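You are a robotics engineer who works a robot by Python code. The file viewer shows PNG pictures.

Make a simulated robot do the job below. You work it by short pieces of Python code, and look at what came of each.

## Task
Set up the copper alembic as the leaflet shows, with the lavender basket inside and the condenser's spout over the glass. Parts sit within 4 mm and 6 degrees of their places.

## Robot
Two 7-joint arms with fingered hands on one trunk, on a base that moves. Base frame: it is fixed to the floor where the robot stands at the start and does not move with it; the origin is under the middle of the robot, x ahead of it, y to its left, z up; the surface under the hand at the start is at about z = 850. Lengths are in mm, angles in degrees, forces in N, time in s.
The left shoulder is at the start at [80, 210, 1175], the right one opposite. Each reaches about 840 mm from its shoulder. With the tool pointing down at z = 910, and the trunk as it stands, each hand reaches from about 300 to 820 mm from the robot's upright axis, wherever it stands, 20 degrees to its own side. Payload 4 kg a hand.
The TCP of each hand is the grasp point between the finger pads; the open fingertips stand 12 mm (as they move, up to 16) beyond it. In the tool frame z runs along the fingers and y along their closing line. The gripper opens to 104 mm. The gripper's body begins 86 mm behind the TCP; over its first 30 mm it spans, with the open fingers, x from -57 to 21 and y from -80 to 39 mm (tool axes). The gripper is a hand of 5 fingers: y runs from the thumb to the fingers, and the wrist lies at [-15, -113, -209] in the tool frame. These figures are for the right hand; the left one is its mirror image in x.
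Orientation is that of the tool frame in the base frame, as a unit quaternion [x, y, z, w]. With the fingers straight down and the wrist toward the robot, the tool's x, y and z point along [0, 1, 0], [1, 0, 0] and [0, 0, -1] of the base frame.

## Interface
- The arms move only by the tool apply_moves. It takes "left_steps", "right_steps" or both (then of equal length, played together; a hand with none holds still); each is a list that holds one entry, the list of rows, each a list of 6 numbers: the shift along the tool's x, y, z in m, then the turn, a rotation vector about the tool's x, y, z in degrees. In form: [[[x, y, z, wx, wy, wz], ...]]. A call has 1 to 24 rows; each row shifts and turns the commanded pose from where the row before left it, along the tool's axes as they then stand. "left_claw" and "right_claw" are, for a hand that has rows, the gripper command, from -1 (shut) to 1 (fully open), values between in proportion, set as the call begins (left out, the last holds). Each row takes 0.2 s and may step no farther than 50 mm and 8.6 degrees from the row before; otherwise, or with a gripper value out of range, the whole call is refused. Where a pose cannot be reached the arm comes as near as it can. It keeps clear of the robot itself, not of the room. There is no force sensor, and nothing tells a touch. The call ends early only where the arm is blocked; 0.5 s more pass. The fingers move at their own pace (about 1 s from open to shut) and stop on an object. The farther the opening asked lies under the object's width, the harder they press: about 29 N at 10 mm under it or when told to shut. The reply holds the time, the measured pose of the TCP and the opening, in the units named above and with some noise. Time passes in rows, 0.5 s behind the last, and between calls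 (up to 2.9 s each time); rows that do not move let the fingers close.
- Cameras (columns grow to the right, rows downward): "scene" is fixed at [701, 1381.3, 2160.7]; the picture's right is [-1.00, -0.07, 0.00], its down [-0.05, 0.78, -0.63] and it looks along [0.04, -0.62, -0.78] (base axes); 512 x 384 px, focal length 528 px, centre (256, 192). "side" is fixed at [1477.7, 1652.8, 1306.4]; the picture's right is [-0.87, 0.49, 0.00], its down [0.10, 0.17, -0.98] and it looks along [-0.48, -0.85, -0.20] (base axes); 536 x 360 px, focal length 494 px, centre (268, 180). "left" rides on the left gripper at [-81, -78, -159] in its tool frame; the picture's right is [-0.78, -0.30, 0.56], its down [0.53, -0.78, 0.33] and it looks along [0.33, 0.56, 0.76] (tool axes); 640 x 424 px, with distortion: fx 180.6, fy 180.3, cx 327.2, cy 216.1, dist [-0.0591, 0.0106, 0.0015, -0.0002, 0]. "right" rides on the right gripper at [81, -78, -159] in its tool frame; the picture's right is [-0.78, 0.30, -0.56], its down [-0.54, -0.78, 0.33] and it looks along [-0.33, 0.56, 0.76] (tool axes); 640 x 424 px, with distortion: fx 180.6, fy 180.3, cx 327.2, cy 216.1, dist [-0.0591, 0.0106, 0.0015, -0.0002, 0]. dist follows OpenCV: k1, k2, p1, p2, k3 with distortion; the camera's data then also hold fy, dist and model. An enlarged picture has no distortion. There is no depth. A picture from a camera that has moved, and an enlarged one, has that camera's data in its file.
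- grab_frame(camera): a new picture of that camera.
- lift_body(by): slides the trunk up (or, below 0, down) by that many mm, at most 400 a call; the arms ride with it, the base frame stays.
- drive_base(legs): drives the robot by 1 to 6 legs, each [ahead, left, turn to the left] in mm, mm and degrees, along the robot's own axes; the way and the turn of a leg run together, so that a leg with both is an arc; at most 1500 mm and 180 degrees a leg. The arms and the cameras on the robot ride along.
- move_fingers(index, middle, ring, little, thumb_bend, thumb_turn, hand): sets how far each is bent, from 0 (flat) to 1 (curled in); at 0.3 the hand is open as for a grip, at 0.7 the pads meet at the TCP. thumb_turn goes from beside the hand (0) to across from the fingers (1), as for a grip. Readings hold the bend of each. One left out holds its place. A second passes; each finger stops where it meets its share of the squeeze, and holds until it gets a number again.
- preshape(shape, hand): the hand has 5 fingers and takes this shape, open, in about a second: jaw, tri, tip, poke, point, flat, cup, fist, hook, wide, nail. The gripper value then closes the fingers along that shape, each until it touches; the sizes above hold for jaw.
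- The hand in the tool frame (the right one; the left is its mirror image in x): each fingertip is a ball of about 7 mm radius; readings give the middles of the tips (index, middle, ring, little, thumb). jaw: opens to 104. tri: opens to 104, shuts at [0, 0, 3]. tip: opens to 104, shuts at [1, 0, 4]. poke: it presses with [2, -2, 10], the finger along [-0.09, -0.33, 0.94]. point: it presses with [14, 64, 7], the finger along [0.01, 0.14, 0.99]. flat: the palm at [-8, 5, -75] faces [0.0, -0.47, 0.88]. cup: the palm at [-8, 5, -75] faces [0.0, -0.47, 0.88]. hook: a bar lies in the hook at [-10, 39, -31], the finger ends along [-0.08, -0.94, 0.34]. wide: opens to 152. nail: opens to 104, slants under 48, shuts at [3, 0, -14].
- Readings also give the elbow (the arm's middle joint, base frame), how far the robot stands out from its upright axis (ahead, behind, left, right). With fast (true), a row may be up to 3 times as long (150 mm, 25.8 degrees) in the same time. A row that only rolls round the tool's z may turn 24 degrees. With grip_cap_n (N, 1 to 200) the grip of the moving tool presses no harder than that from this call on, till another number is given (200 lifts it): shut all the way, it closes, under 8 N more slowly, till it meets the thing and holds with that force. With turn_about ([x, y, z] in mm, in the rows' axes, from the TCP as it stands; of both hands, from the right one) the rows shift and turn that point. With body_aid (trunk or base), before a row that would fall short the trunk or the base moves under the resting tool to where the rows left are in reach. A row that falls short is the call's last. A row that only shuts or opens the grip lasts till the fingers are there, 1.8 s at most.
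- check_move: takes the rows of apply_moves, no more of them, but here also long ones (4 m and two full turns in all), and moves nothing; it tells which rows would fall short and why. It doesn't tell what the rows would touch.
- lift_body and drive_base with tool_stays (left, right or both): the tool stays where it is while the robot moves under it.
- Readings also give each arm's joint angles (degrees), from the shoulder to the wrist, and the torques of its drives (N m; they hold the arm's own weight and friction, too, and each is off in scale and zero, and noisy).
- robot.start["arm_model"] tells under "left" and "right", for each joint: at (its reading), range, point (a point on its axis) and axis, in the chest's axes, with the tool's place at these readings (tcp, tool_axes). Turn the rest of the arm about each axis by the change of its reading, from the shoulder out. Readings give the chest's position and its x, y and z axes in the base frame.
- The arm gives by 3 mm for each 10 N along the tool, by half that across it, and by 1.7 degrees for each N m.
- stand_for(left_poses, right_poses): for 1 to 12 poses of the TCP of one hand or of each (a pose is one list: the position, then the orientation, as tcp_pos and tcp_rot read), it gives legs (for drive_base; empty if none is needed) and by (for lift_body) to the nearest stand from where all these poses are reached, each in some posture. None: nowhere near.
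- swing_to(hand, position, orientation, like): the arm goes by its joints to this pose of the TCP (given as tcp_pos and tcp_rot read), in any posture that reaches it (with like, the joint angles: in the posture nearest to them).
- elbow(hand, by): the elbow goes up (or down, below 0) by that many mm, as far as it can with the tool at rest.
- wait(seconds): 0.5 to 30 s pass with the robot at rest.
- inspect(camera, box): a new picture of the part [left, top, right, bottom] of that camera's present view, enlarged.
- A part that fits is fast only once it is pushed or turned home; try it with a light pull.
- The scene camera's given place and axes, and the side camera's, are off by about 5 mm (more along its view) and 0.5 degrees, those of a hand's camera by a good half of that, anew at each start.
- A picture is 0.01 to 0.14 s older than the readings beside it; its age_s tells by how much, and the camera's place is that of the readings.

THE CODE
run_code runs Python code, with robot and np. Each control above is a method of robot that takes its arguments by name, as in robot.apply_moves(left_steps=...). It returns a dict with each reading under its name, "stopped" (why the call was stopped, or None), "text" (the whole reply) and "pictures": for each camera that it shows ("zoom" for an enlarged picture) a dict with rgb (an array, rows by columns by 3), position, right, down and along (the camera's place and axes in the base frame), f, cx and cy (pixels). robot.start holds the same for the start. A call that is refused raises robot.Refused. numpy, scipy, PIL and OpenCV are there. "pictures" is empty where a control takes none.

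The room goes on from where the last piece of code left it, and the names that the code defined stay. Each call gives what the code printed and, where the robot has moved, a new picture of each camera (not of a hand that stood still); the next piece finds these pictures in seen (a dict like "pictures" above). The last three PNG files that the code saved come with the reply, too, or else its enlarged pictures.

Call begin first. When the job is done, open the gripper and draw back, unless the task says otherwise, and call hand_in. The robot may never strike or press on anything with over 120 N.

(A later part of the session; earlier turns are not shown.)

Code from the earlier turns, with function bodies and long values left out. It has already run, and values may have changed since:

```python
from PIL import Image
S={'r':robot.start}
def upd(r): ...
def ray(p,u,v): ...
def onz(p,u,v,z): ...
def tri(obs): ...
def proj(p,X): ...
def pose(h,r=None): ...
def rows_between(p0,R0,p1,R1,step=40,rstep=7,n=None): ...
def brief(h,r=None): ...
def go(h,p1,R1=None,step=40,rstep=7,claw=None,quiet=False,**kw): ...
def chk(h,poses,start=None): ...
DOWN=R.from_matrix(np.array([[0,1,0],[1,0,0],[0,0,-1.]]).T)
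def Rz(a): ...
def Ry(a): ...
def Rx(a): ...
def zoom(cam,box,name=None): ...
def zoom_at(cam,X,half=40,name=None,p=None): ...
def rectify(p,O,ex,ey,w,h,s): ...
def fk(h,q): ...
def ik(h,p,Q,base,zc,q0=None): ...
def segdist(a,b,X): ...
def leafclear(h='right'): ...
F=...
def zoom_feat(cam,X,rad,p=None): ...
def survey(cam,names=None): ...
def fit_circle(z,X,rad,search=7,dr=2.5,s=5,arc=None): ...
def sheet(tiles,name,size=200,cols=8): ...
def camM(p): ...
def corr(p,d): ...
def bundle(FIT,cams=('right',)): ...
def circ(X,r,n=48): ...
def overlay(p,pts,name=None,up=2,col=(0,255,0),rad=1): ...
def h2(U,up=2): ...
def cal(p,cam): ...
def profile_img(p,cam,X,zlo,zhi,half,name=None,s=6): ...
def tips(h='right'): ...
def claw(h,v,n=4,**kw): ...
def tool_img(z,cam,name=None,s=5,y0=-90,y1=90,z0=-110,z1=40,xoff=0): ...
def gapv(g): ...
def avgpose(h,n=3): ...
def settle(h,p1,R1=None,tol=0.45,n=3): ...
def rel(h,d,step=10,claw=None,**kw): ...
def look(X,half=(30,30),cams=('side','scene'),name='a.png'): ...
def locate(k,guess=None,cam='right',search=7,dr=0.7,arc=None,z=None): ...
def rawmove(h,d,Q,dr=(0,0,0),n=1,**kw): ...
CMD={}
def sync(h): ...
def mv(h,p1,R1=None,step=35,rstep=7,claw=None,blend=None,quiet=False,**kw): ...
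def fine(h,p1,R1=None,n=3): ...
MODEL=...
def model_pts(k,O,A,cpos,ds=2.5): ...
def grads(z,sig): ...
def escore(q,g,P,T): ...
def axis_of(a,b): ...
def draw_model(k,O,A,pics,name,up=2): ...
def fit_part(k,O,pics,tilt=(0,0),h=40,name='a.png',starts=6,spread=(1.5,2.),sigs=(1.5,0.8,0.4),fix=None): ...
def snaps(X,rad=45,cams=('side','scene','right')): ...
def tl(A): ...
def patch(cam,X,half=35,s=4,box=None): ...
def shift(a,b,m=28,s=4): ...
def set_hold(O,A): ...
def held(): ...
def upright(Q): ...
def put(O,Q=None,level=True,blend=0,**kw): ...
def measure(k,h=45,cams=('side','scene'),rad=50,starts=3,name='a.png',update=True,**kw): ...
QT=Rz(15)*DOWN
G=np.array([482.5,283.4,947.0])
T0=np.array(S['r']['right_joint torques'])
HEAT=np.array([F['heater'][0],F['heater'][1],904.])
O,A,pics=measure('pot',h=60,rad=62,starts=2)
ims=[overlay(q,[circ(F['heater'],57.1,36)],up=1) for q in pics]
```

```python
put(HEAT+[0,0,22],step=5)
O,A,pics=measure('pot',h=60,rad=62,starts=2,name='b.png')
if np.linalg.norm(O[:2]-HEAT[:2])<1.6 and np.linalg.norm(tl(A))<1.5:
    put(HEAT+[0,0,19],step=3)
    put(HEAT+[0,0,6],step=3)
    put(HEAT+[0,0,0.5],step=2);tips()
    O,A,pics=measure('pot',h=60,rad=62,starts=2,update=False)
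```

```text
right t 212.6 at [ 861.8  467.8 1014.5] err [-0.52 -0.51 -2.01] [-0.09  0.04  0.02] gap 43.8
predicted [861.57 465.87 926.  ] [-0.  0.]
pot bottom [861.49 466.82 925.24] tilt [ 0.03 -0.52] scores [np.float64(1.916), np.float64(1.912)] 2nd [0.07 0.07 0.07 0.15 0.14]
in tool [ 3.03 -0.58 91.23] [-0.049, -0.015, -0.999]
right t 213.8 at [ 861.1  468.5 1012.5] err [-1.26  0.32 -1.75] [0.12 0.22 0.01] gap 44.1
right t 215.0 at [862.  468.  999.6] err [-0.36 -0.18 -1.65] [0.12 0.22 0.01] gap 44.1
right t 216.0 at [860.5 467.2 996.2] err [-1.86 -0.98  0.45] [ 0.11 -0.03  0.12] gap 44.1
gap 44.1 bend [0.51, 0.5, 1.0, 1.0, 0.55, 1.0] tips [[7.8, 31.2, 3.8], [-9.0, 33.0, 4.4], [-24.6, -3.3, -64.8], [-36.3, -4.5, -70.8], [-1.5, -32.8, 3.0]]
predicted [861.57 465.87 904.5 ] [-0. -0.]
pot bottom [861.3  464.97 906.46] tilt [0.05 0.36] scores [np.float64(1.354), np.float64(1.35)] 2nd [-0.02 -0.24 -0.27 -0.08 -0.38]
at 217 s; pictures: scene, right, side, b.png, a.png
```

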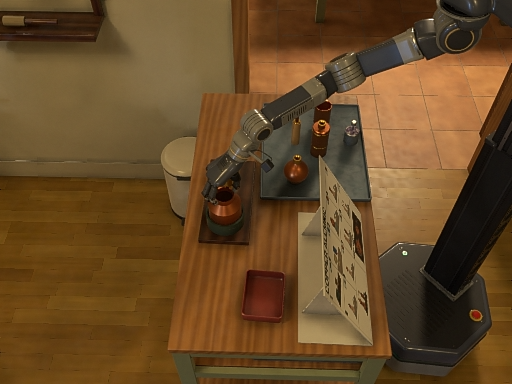

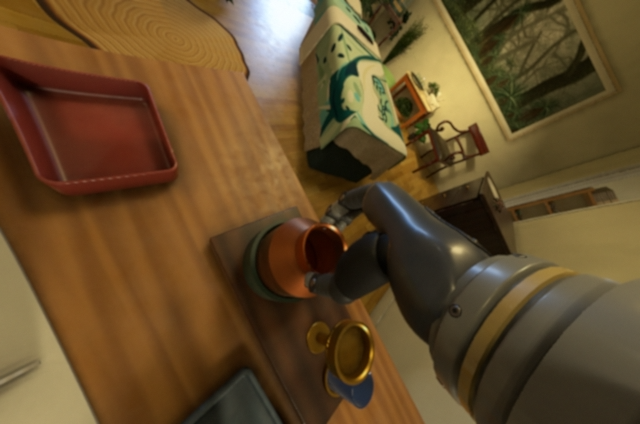

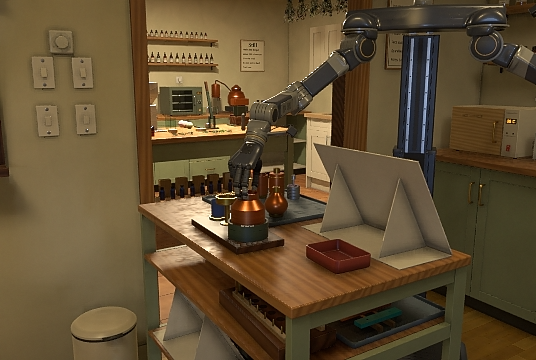

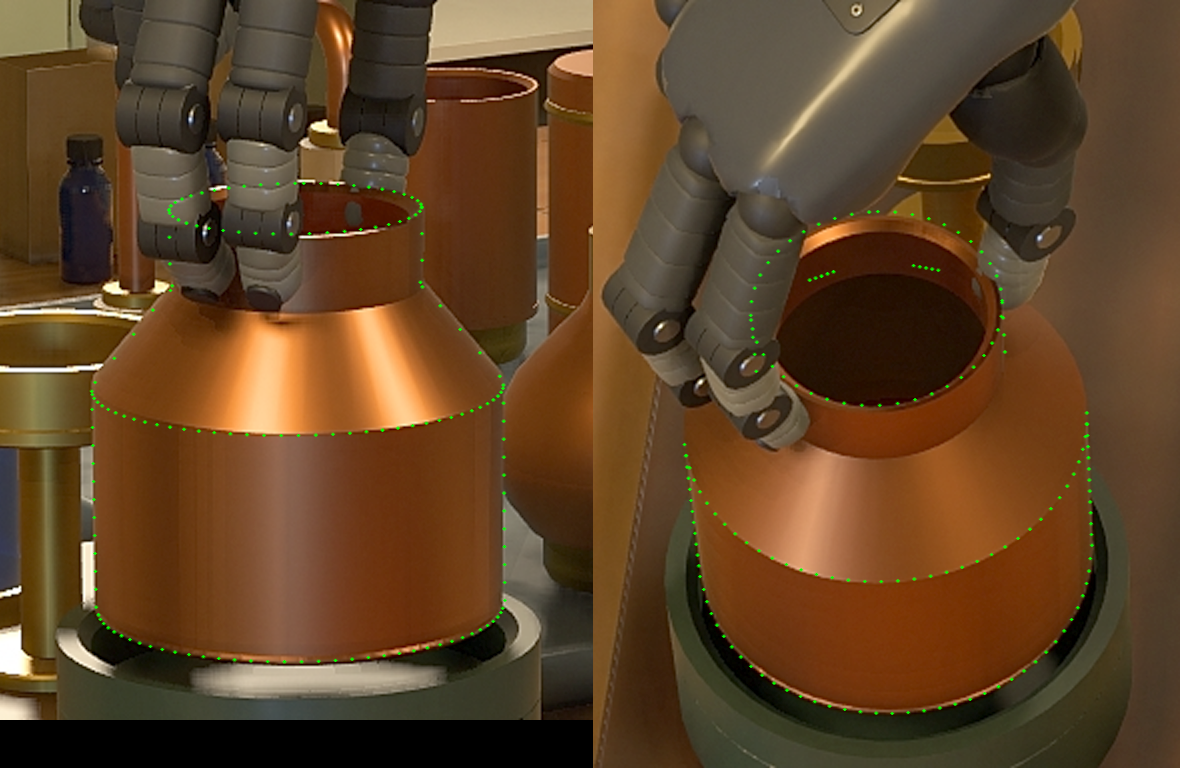

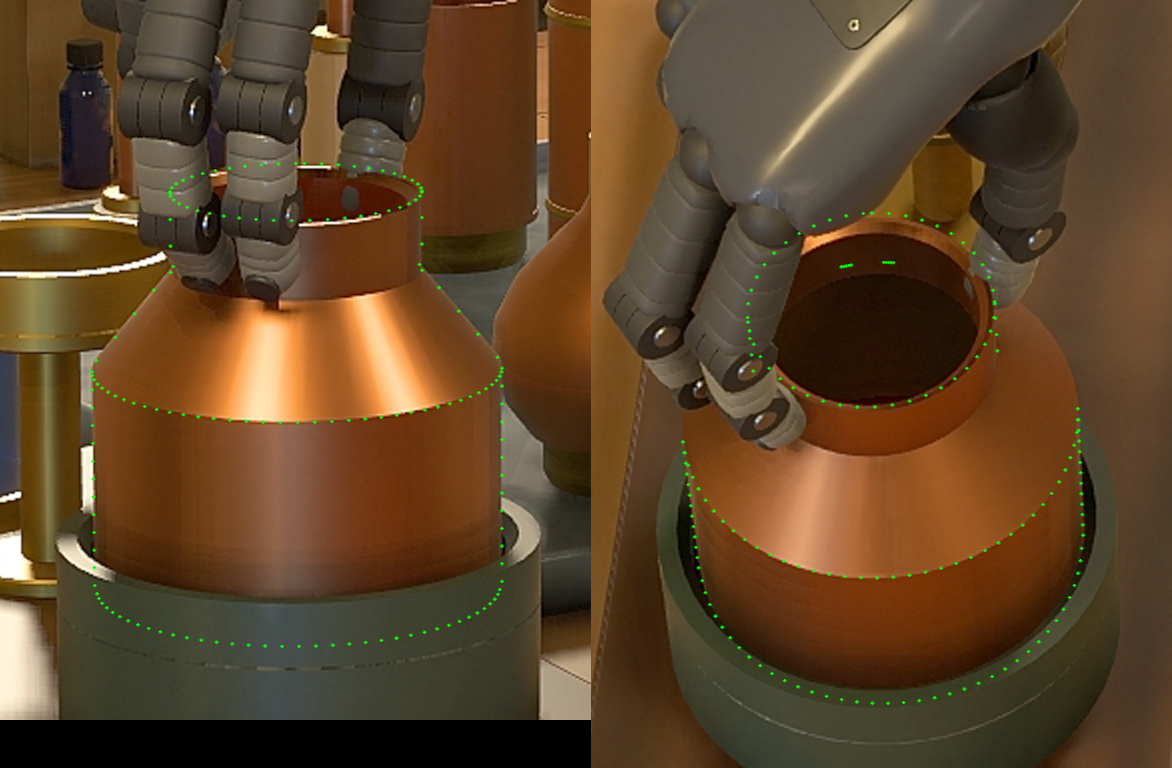

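```python
claw('right',gapv(62),n=4);claw('right',gapv(78),n=3);tips()
p,Q=CMD['right']
mv('right',p+[0,0,35],step=8,blend=0.2)
mv('right',p+[0,-70,110],Rz(25)*DOWN,step=25,blend=0.3)
upd(robot.wait(seconds=0.6))
MODEL['pot']=dict(sil=[(2,48),(54,48),(77,29)]+[None,(78,29),(95.5,29)],circ=[(1,47.6,'front'),(95.6,29.1,'full'),(54,48,'front')])
pics=snaps(HEAT+[0,0,60],55)
O,A=fit_part('pot',HEAT+[0,0,1.5],pics[:2],h=60,starts=2,name=None);draw_model('pot',O,A,pics,'a.png')
POT=O+95.6*A;print(POT)
c,im=locate('pot',POT,search=3);c2,im2=locate('pot',POT,cam='scene',search=3);sheet([('r',im),('s',im2)],'b.png',300,2)
```

```text
gap 78.0 bend [0.4, 0.4, 0.95, 0.96, 0.4, 0.99] tips [[9.3, 46.0, 4.0], [-7.9, 47.0, 4.6], [-24.9, -6.8, -55.2], [-36.1, -8.0, -61.8], [-0.5, -46.9, 1.9]]
right t 221.0 at [ 861.   467.9 1031.4] err [-1.36 -0.28  0.65] [0.07 0.12 0.11] gap 78.0
right t 222.5 at [ 860.9  397.  1105.3] err [-1.46 -1.18 -0.45] [-0.07  0.32  0.07] gap 78.0
pot bottom [861.41 465.12 906.54] tilt [-0.23  0.18] scores [np.float64(1.833), np.float64(1.831)] 2nd [ 0.04 -0.02 -0.02  0.04 -0.08]
[ 861.03  465.43 1002.14]
pot right [ 859.79  465.4  1002.14] r 29.17 score 1.1
pot scene [ 860.91  466.63 1002.14] r 28.68 score 0.69
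at 223 s; pictures: scene, right, side, a.png, b.png
```

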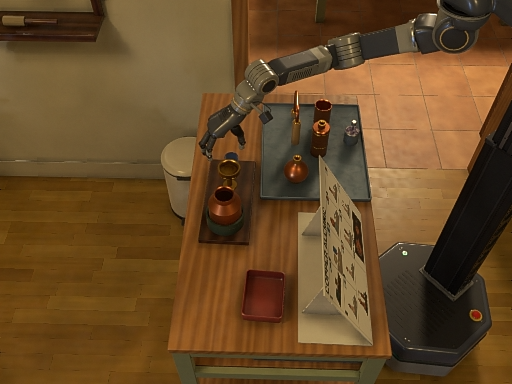

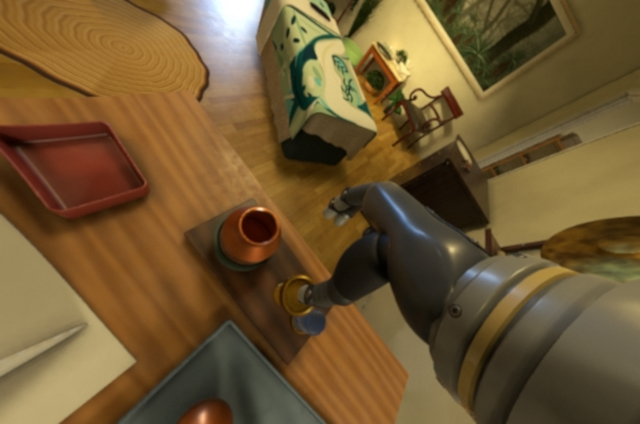

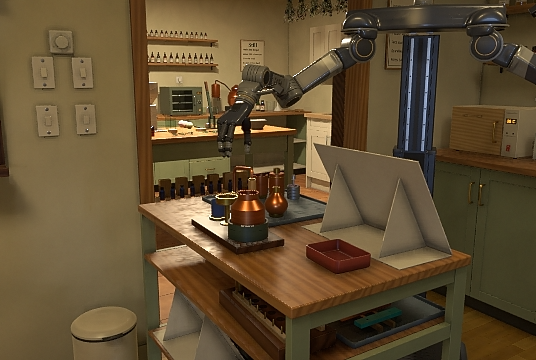

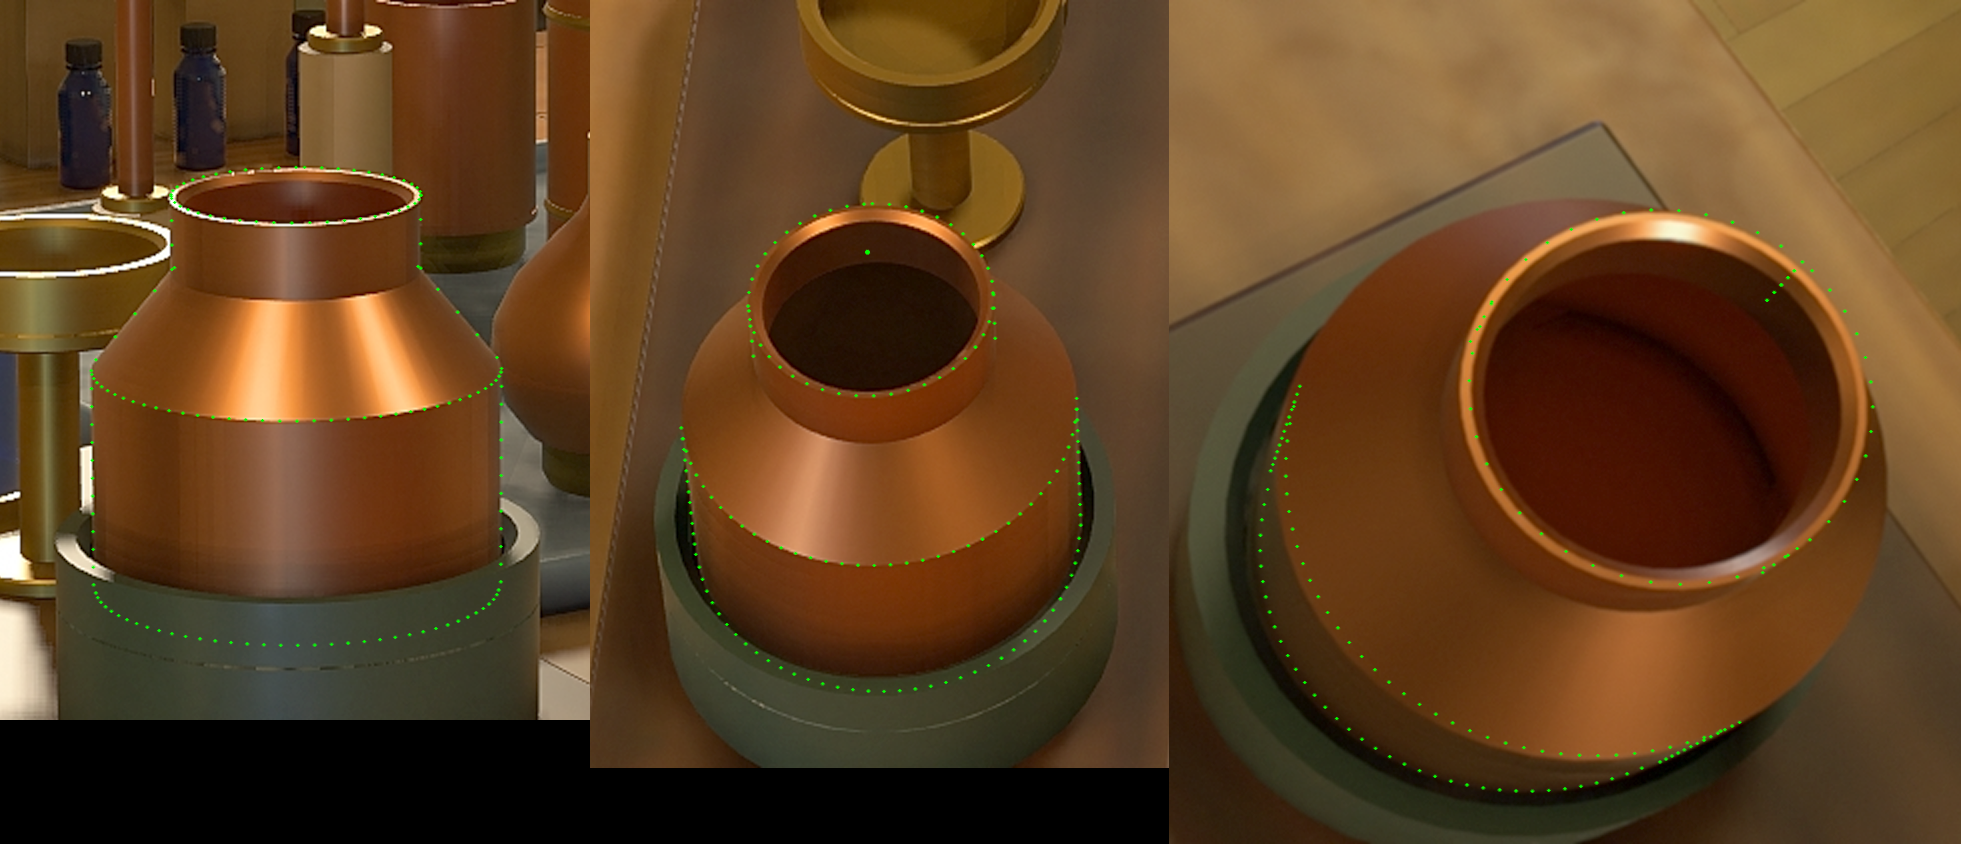

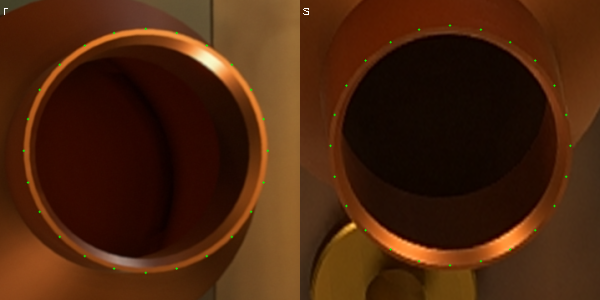

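```python
POT=np.array([861.1,465.7,1002.0])
QT=Rz(5)*DOWN
print(chk('right',[([750,200,1090],QT),([571,14,1060],QT),([571,14,935],QT)]))
mv('right',[750,200,1090],QT);leafclear()
mv('right',[571,14,1060],QT,claw=gapv(78));leafclear()
mv('right',[571,14,982],QT,step=15)
upd(robot.wait(seconds=2))
c,im=locate('col');c2,im2=locate('col',cam='scene');sheet([('r',im),('s',im2)],'a.png',300,2)
```

```text
every row is in reach
right fingertips at the last pose, as now bent (base frame): [[616.0, 29.0, 929.0], [617.0, 13.0, 929.0], [565.0, -9.0, 988.0], [565.0, -20.0, 995.0], [524.0, 13.0, 930.0]]
right t 225.0 at [ 750.6  199.8 1090.5] err [ 0.6 -0.2  0.5] [ 0.42 -0.23 -0.54] gap 78.0
elbow [ 380.6   56.3 1185. ] wrist [ 638.28  174.55 1298.88] forearm axis to leaflet 292 hand axis 240 cam 195
right t 227.2 at [ 568.    13.8 1060.1] err [-3.  -0.2  0.1] [-0.17  0.15  0.27] gap 78.0
elbow [ 310.2  198.3 1114.3] wrist [ 457.42  -10.89 1269.47] forearm axis to leaflet 320 hand axis 383 cam 347
right t 228.8 at [571.   13.9 982.9] err [ 0.  -0.1  0.9] [-0.17  0.15  0.27] gap 78.0
col right [571.24  13.67 948.01] r 28.65 score 0.88
col scene [571.25  12.97 948.01] r 27.63 score 1.38
at 231 s; pictures: scene, right, side, a.png
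```

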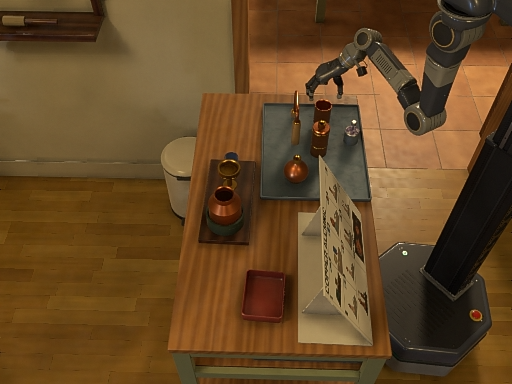

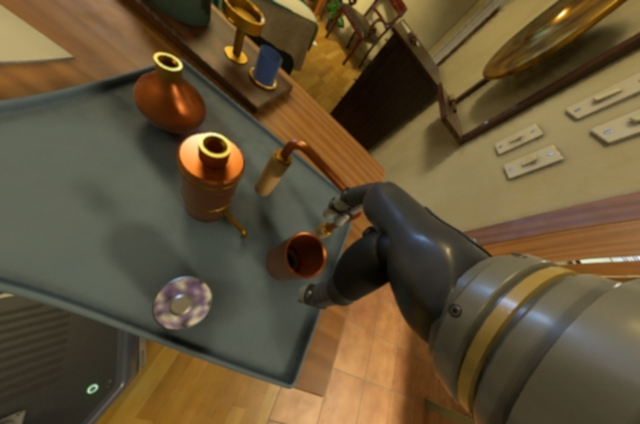

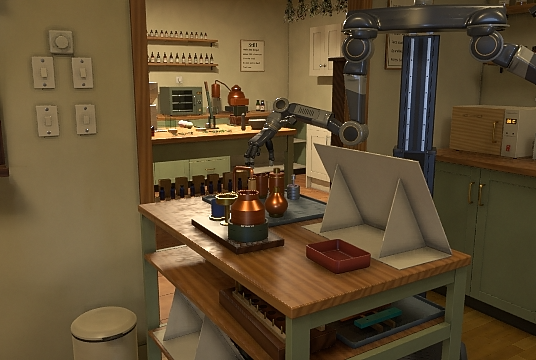

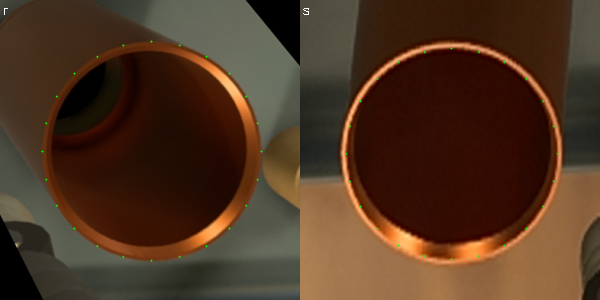

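```python
G=np.array([571.2,13.6,934.5])
mv('right',G+[0,0,25],QT,step=10,blend=0.3)
c,im=locate('col')
assert np.linalg.norm(c[:2]-G[:2])<3
mv('right',G,QT,step=7,blend=0.2)
claw('right',gapv(63),n=3,grip_cap_n=16);tips()
claw('right',-1,n=5,grip_cap_n=16);tips();brief('right')
set_hold([571.2,13.6,858.5],[0,0,1])
mv('right',G+[0,0,20],QT,step=5,blend=0);tips()
mv('right',G+[0,0,80],QT,step=15,blend=0.2);tips()
O,A,pics=measure('col',h=60,rad=55,starts=2)
```

```text
right t 232.6 at [571.1  13.3 959.9] err [-0.1 -0.3  0.4] [-0.23 -0.25 -0.38] gap 78.0
col right [571.51  15.45 948.01] r 28.49 score 0.83
right t 233.8 at [571.4  13.4 934.2] err [ 0.2 -0.2 -0.3] [-0.15 -0.33 -0.22] gap 78.0
gap 63.0 bend [0.46, 0.46, 0.95, 0.96, 0.46, 0.99] tips [[8.8, 38.2, 4.1], [-9.5, 38.5, 3.8], [-24.9, -6.8, -55.2], [-36.1, -8.9, -62.1], [0.1, -39.4, 3.1]]
gap 48.9 bend [0.51, 0.51, 1.0, 1.0, 0.52, 1.0] tips [[9.0, 32.0, 3.9], [-9.1, 31.6, 3.6], [-24.8, -5.5, -63.8], [-36.6, -7.0, -68.9], [0.2, -33.4, 2.7]]
right t 237.3 pos [571.7  13.8 933.9] rot [0.676, 0.737, 0.0, 0.001] gap 48.9 stopped None J [92.1, 3.0, 6.7, 88.9, 32.9, -74.7, -65.3]
in tool [ 0.09 -0.12 75.94] [-0.001, 0.001, -1.0]
right t 238.6 at [574.1  15.2 953.1] err [ 2.9  1.6 -1.4] [ 0.    0.   -0.22] gap 48.8
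gap 48.8 bend [0.51, 0.51, 1.0, 1.0, 0.52, 1.0] tips [[9.0, 32.0, 3.9], [-9.1, 31.6, 3.6], [-24.6, -5.5, -64.7], [-37.2, -5.8, -70.6], [0.2, -33.4, 2.7]]
right t 239.8 at [ 572.8   14.5 1014.2] err [ 1.6  0.9 -0.3] [-0.08  0.08  0.11] gap 48.6
gap 48.6 bend [0.51, 0.51, 1.0, 1.0, 0.52, 0.99] tips [[9.0, 32.0, 3.9], [-9.1, 31.6, 3.6], [-24.3, -4.7, -66.0], [-37.2, -5.8, -70.6], [0.7, -32.6, 2.5]]
predicted [571.37  13.84 938.5 ] [ 0.08 -0.01]
col bottom [572.15  15.13 938.78] tilt [-0.73 -1.03] scores [np.float64(1.968), np.float64(1.918)] 2nd [ 0.28  0.78 -0.33  0.48  1.22]
in tool [ 1.31  0.77 75.66] [-0.017, -0.014, -1.0]
at 240 s; pictures: scene, right, side, a.png
```

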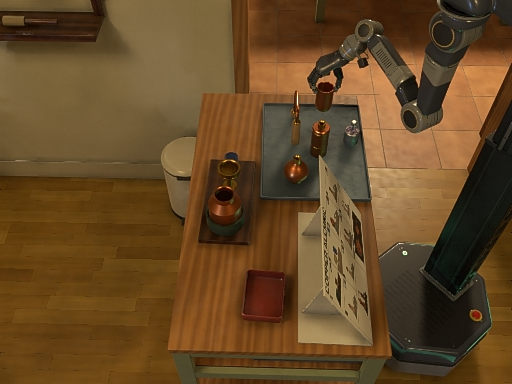

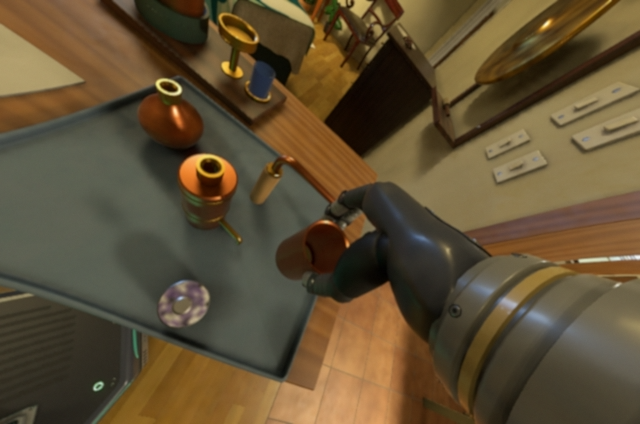

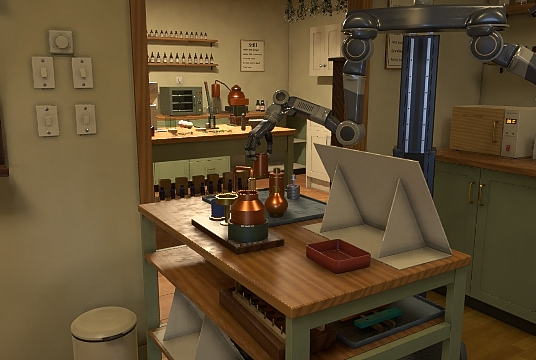

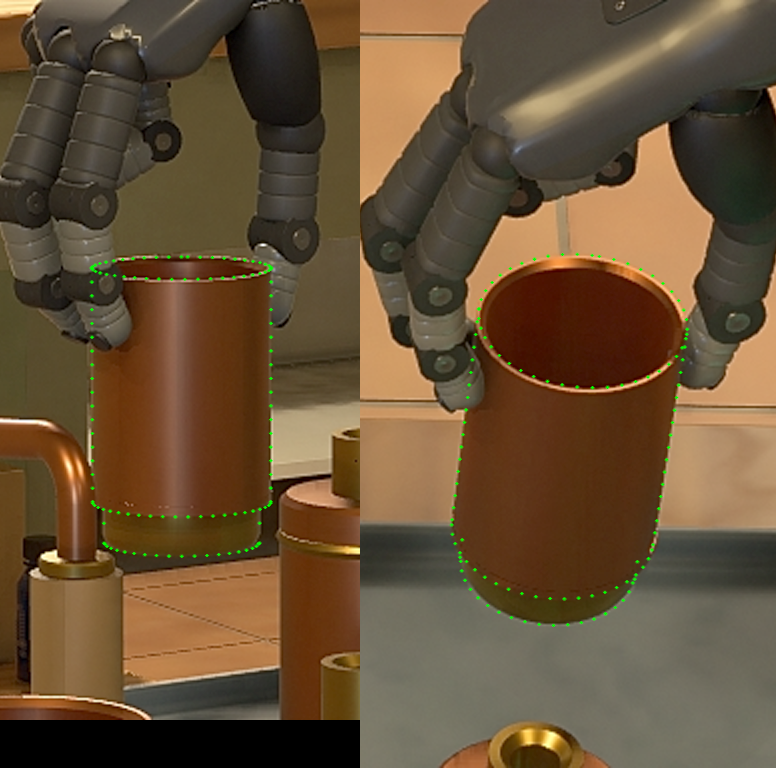

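```python
put([575,20,1045],step=20,blend=0.3)
put([760,230,1045],Rz(15)*CMD['right'][1],step=30,blend=0.3);leafclear()
put([850,420,1045],Rz(8)*CMD['right'][1],step=25,blend=0.3);leafclear()
put(POT+[0,0,35],step=12,blend=0.3)
put(POT+[0,0,12],step=8,blend=0.2);leafclear();tips()
O,A,pics=measure('col',h=60,rad=62,starts=4)
```

```text
right t 242.0 at [ 576.5   20.6 1118.7] err [ 1.17  0.59 -1.97] [ 0.11  0.43 -0.08] gap 47.7
right t 244.6 at [ 760.3  230.1 1120.2] err [-0.02  0.   -0.47] [ 0.   -0.16 -0.2 ] gap 47.3
elbow [ 424.2  197.2 1143.9] wrist [ 660.09  182.12 1330.75] forearm axis to leaflet 245 hand axis 230 cam 209
right t 247.1 at [ 851.4  420.4 1121.3] err [1.1  0.26 0.63] [0.16 0.12 0.06] gap 47.3
elbow [ 506.4  254.1 1200.9] wrist [ 760.11  358.15 1332.17] forearm axis to leaflet 169 hand axis 233 cam 221
right t 249.0 at [ 862.7  464.8 1113.8] err [ 1.3  -1.04  1.13] [0.06 0.18 0.04] gap 47.2
right t 250.1 at [ 861.5  465.4 1089.5] err [ 0.1  -0.44 -0.17] [0.1  0.02 0.03] gap 46.9
elbow [ 510.3  271.2 1210. ] wrist [ 769.84  403.36 1300.27] forearm axis to leaflet 150 hand axis 230 cam 206
gap 46.9 bend [0.5, 0.51, 1.0, 1.0, 0.53, 1.0] tips [[9.0, 32.0, 3.9], [-9.1, 31.6, 3.6], [-24.3, -4.7, -66.0], [-37.2, -5.8, -70.6], [0.3, -33.0, 3.2]]
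predicted [ 861.11  465.64 1013.97] [ 0.   -0.02]
col bottom [ 859.14  464.95 1012.89] tilt [0.63 1.21] scores [np.float64(1.69), np.float64(1.672), np.float64(1.67), np.float64(1.662)] 2nd [ 0.09 -0.28 -0.09  0.16 -0.29]
in tool [ 1.65 -1.28 76.76] [-0.003, 0.005, -1.0]
at 251 s; pictures: scene, right, side, a.png
```

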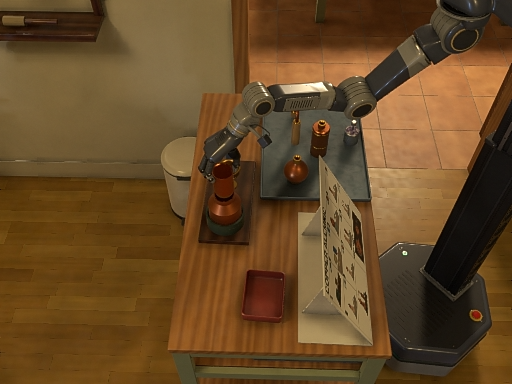

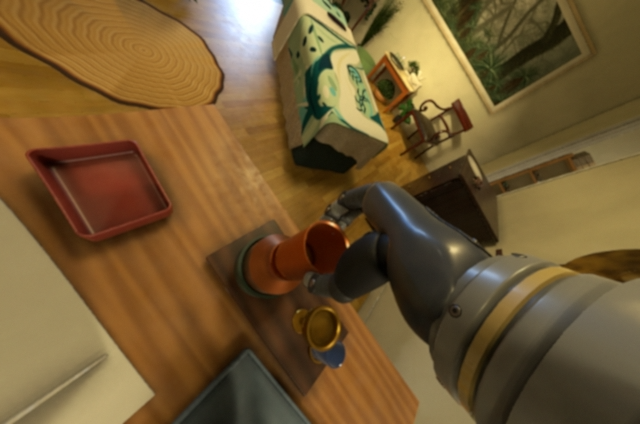

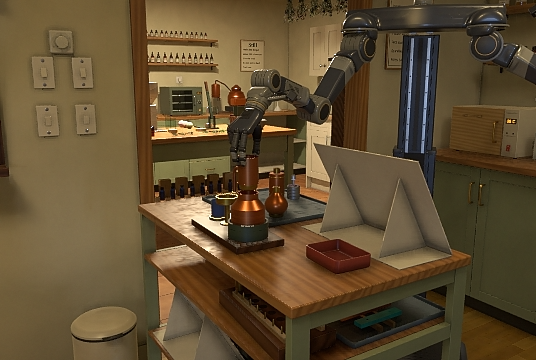

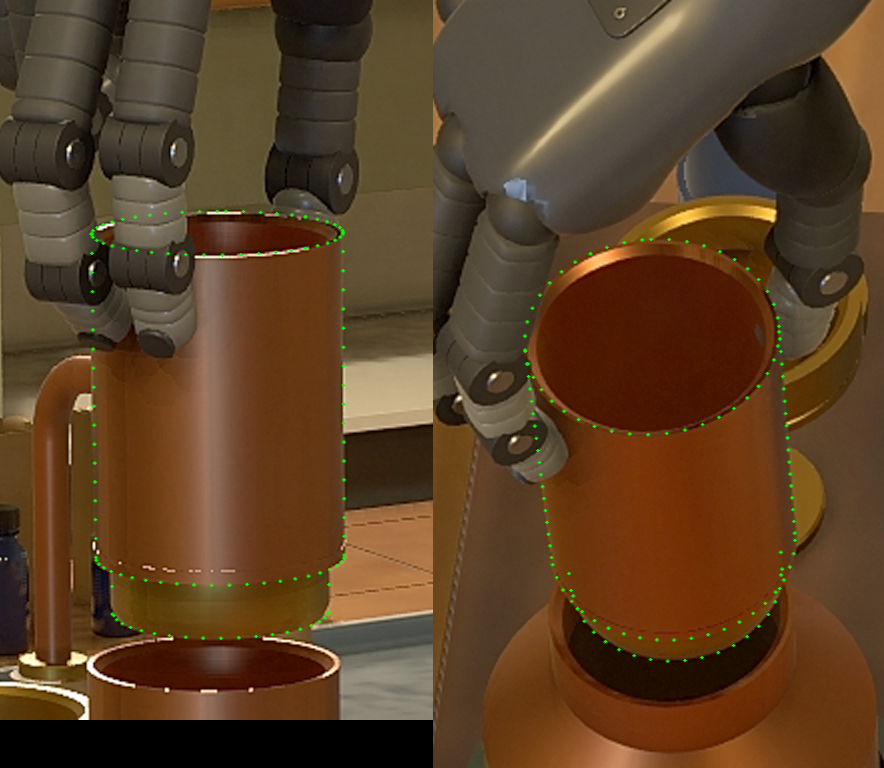

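```python
put(POT+[0,0,5],step=4)
O,A,pics=measure('col',h=60,rad=62,starts=3,name='b.png')
if np.linalg.norm(O[:2]-POT[:2])<1.5 and np.linalg.norm(tl(A))<1.5:
    put(POT+[0,0,2],step=3)
    put(POT+[0,0,-8],step=2)
    put(POT+[0,0,-13.5],step=2);tips()
    O,A,pics=measure('col',h=60,rad=62,starts=2,update=False)
```

```text
right t 251.4 at [ 862.9  464.1 1083.2] err [ 0.37 -0.78 -0.57] [-0.17 -0.19 -0.07] gap 47.2
predicted [ 861.1  465.7 1007. ] [-0. -0.]
col bottom [ 861.05  465.82 1007.02] tilt [-0.42 -0.47] scores [np.float64(1.611), np.float64(1.607), np.float64(1.604)] 2nd [0.03 0.01 0.01 0.07 0.07]
in tool [ 1.78 -1.27 76.73] [-0.007, -0.005, -1.0]
right t 252.7 at [ 862.8  464.6 1081. ] err [-0.34 -0.79  0.26] [ 0.3   0.05 -0.07] gap 47.0
right t 254.0 at [ 863.   464.7 1070.7] err [-0.14 -0.69 -0.04] [ 0.24 -0.05  0.03] gap 47.0
right t 255.0 at [ 863.6  464.4 1064.5] err [ 0.46 -0.99 -0.74] [ 0.26  0.21 -0.13] gap 47.0
gap 47.0 bend [0.51, 0.51, 1.0, 1.0, 0.54, 1.0] tips [[9.0, 32.0, 3.9], [-9.1, 31.6, 3.6], [-24.3, -4.7, -66.0], [-37.2, -5.8, -70.6], [-0.6, -32.9, 3.0]]
predicted [861.1 465.7 988.5] [0. 0.]
col bottom [861.97 466.33 988.58] tilt [-0.11 -0.45] scores [np.float64(1.458), np.float64(1.456)] 2nd [0.11 0.15 0.04 0.05 0.  ]
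at 256 s; pictures: scene, right, side, b.png, a.png
```

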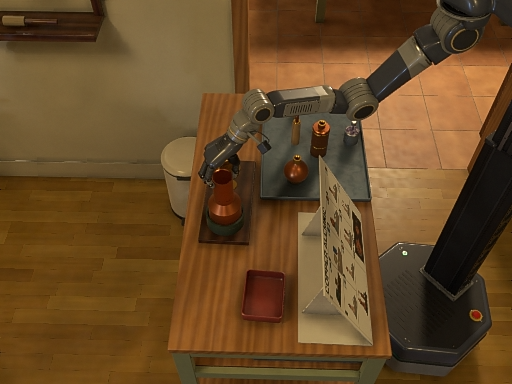

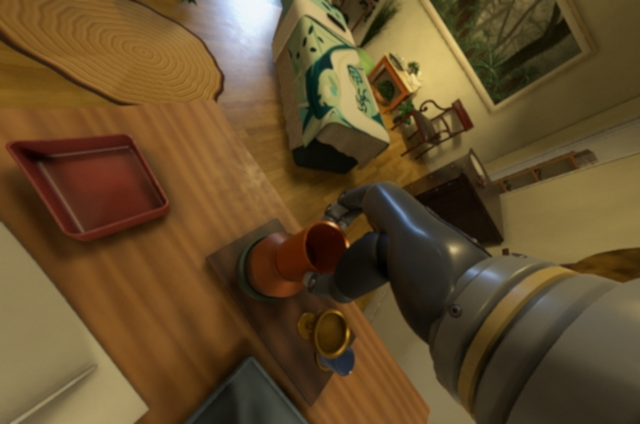

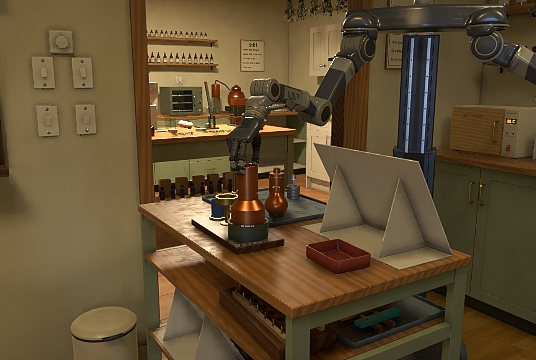

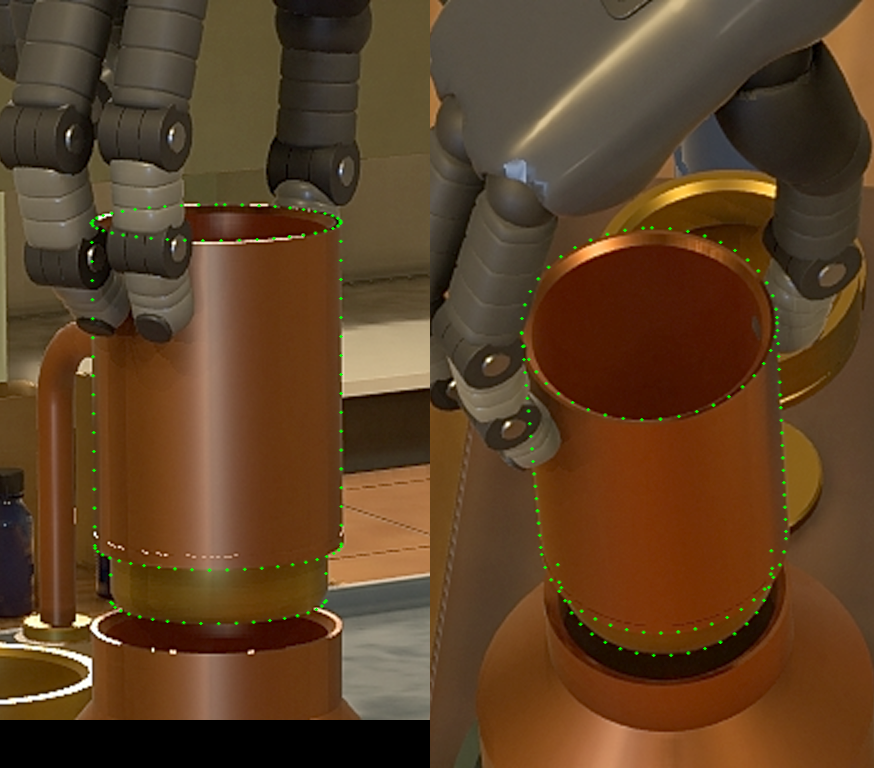

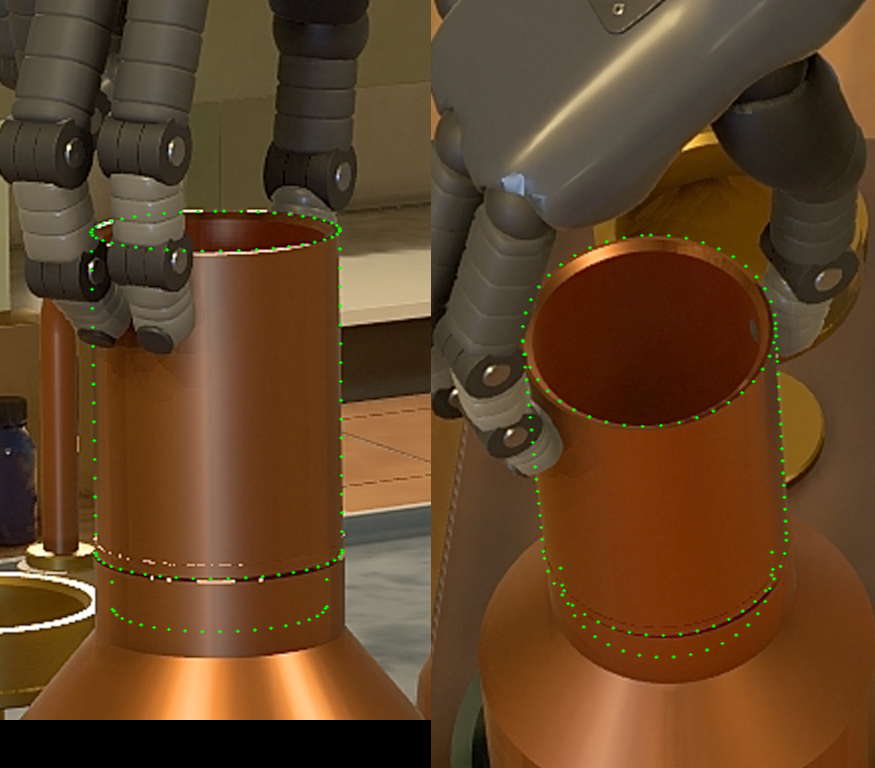

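```python
put(POT+[-0.3,-0.2,-16],step=1.5);tips()
put(POT+[-0.3,-0.2,-14.8],step=1.5)
claw('right',gapv(60),n=4);claw('right',gapv(76),n=3);tips()
p,Q=CMD['right']
mv('right',p+[0,0,40],step=8,blend=0.2)
mv('right',p+[0,-70,90],Rz(25)*DOWN,step=25,blend=0.3)
upd(robot.wait(seconds=0.6))
pics=snaps(POT+[0,0,35],55)
MODEL['col_in']=dict(sil=[(14,28.4),(89,28.4)],circ=[(13.8,28.6,'front'),(89.2,28.4,'full')])
O,A=fit_part('col_in',POT+[0,0,-14],pics[:2],h=60,starts=3,name=None);draw_model('col_in',O,A,pics,'a.png')
COL=O+89.2*A;print(COL)
c,im=locate('col',COL,search=3);c2,im2=locate('col',COL,cam='scene',search=3);sheet([('r',im),('s',im2)],'b.png',300,2)
```

```text
right t 256.9 at [ 862.8  464.3 1063.6] err [-0.04 -0.89  0.86] [ 0.34 -0.11 -0.07] gap 47.3
gap 47.3 bend [0.51, 0.51, 1.0, 1.0, 0.54, 1.0] tips [[9.0, 32.0, 3.9], [-9.1, 31.6, 3.6], [-24.3, -4.7, -66.0], [-37.2, -5.8, -70.6], [-0.6, -32.9, 3.0]]
right t 257.3 at [ 862.9  464.4 1063.8] err [ 0.06 -0.79 -0.14] [ 0.24 -0.05 -0.07] gap 47.3
gap 77.8 bend [0.41, 0.41, 0.95, 0.96, 0.4, 0.99] tips [[9.0, 44.5, 3.9], [-8.6, 45.2, 4.0], [-24.9, -7.1, -56.1], [-36.3, -9.3, -62.1], [-0.1, -46.8, 3.0]]
right t 261.9 at [ 862.9  464.9 1105.2] err [ 0.06 -0.29  1.26] [ 0.24 -0.05 -0.13] gap 77.8
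right t 263.2 at [ 863.3  394.3 1154.6] err [ 0.46 -0.89  0.66] [ 0.04 -0.16  0.32] gap 77.9
col_in bottom [861.63 466.56 988.07] tilt [-0.02  0.09] scores [np.float64(1.834), np.float64(1.833), np.float64(1.822)] 2nd [-0.01 -0.01 -0.01  0.01  0.  ]
[ 861.6   466.7  1077.27]
col right [ 860.2   465.62 1077.27] r 28.07 score 1.0
col scene [ 861.22  466.24 1077.27] r 27.63 score 0.82
at 264 s; pictures: scene, right, side, a.png, b.png
```

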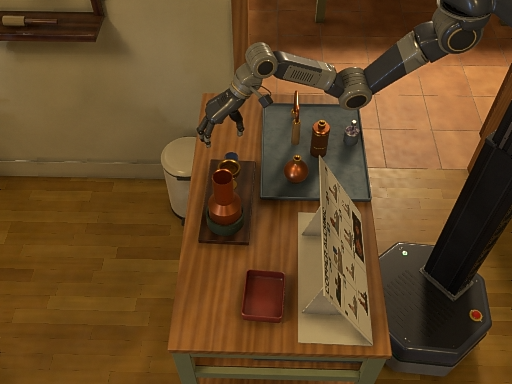

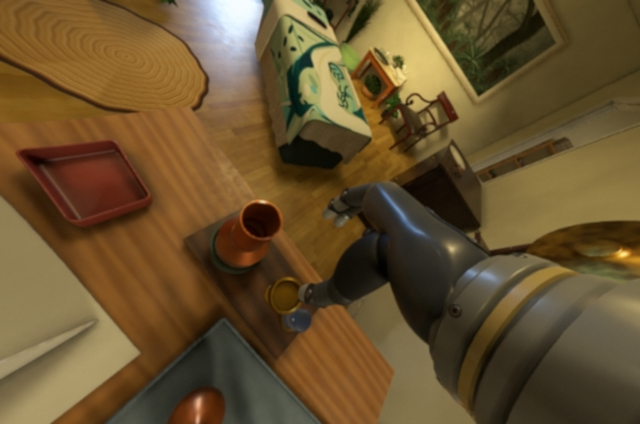

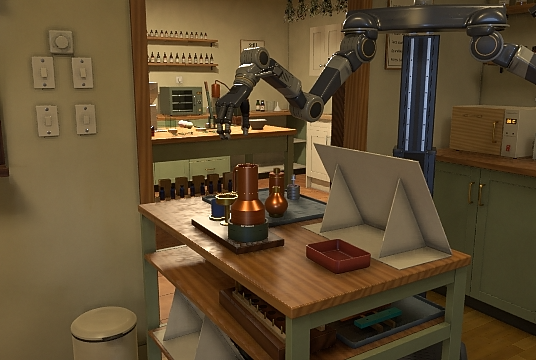

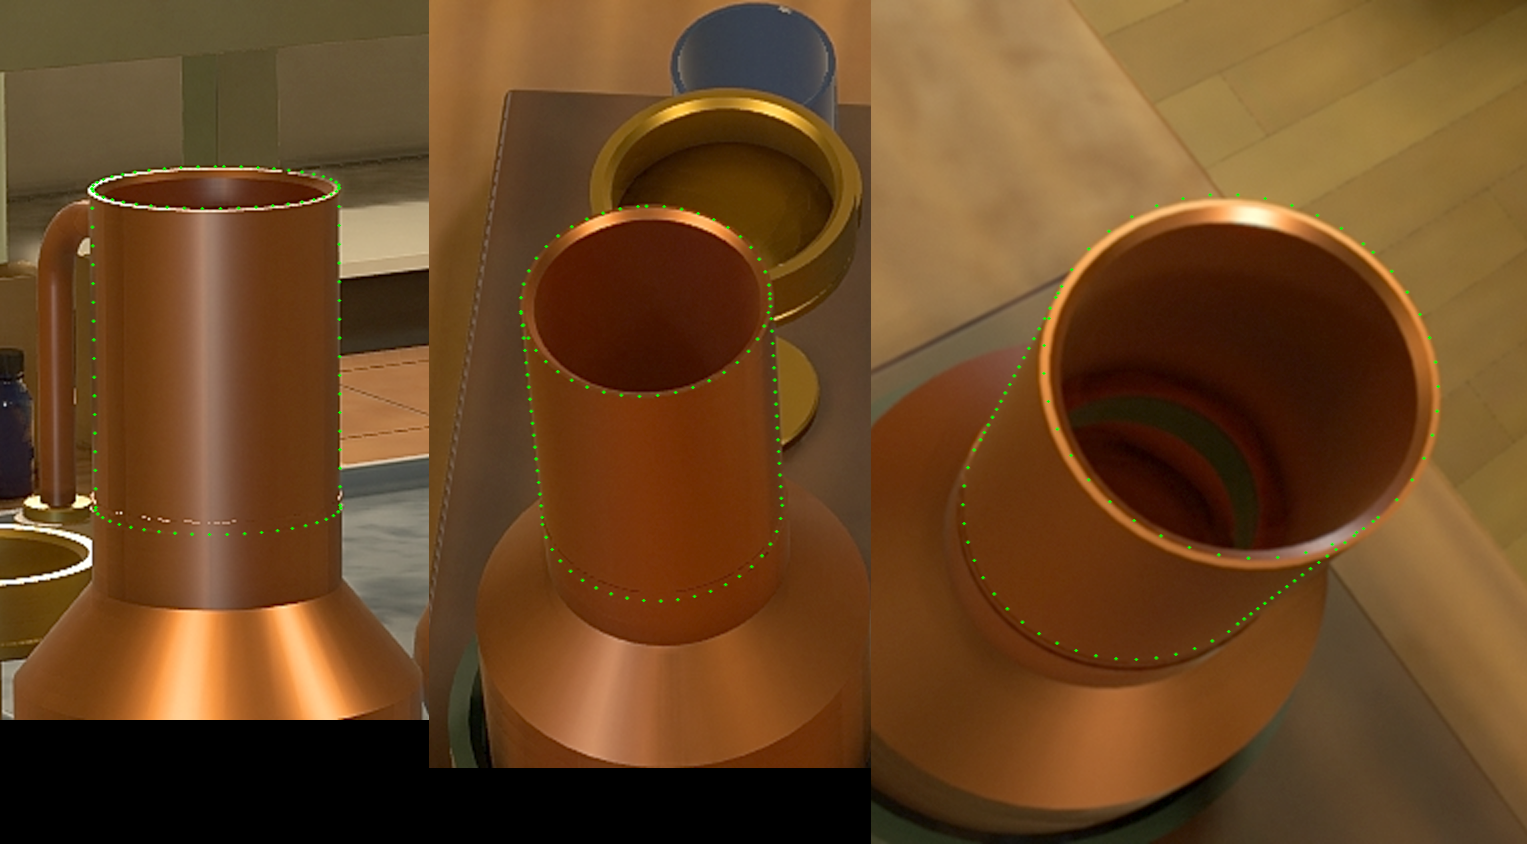

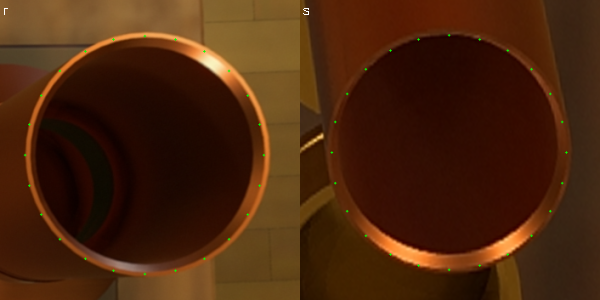

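```python
COL=np.array([861.4,466.3,1077.3])
q=dict(pics[2]);q['position']=q['position']+(COL-c)*[1,1,0]
im=overlay(q,[circ(COL,28.1,36),circ([COL[0],COL[1],1005],25.5,36),circ([COL[0],COL[1],1005],21,36)],up=2)
Image.fromarray((255*(im/255.)**0.55).astype(np.uint8)).save('b.png')
QT=Rz(5)*DOWN
print(chk('right',[([720,220,1120],QT),([500,100,1070],QT),([470,91,944],QT)]))
mv('right',[720,220,1120],QT);leafclear()
mv('right',[490,95,1065],QT,claw=gapv(42));leafclear()
mv('right',[468.5,91,985],QT,step=15);leafclear()
upd(robot.wait(seconds=2))
pics=snaps([470.5,91.1,905],55)
O,A=fit_part('basket',[470.5,91.1,858.5],pics[:2],h=45,starts=2,name=None);draw_model('basket',O,A,pics,'a.png')
```

```text
every row is in reach
right fingertips at the last pose, as now bent (base frame): [[512.0, 105.0, 941.0], [514.0, 87.0, 941.0], [463.0, 67.0, 1001.0], [462.0, 56.0, 1007.0], [422.0, 89.0, 942.0]]
right t 265.7 at [ 719.8  219.  1120.3] err [-0.2 -1.   0.3] [-0.07 -0.25 -0.38] gap 77.9
elbow [ 385.2  208.  1128.8] wrist [ 607.48  195.21 1328.85] forearm axis to leaflet 249 hand axis 213 cam 197
right t 268.4 at [ 489.1   95.1 1066.4] err [-0.9  0.1  1.4] [-0.33  0.15  0.11] gap 42.0
elbow [ 240.8  289.8 1123. ] wrist [ 378.42   71.31 1275.83] forearm axis to leaflet 333 hand axis 310 cam 320
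right t 270.1 at [468.9  92.3 985. ] err [0.4 1.3 0. ] [0.32 0.18 0.27] gap 42.0
elbow [ 209.   321.4 1139.9] wrist [ 358.4    65.83 1194.2 ] forearm axis to leaflet 354 hand axis 306 cam 307
basket bottom [470.22  89.16 858.98] tilt [0.47 1.36] scores [np.float64(1.908), np.float64(1.903)] 2nd [0.12 0.24 0.01 0.12 0.35]
at 272 s; pictures: scene, right, side, b.png, a.png
```

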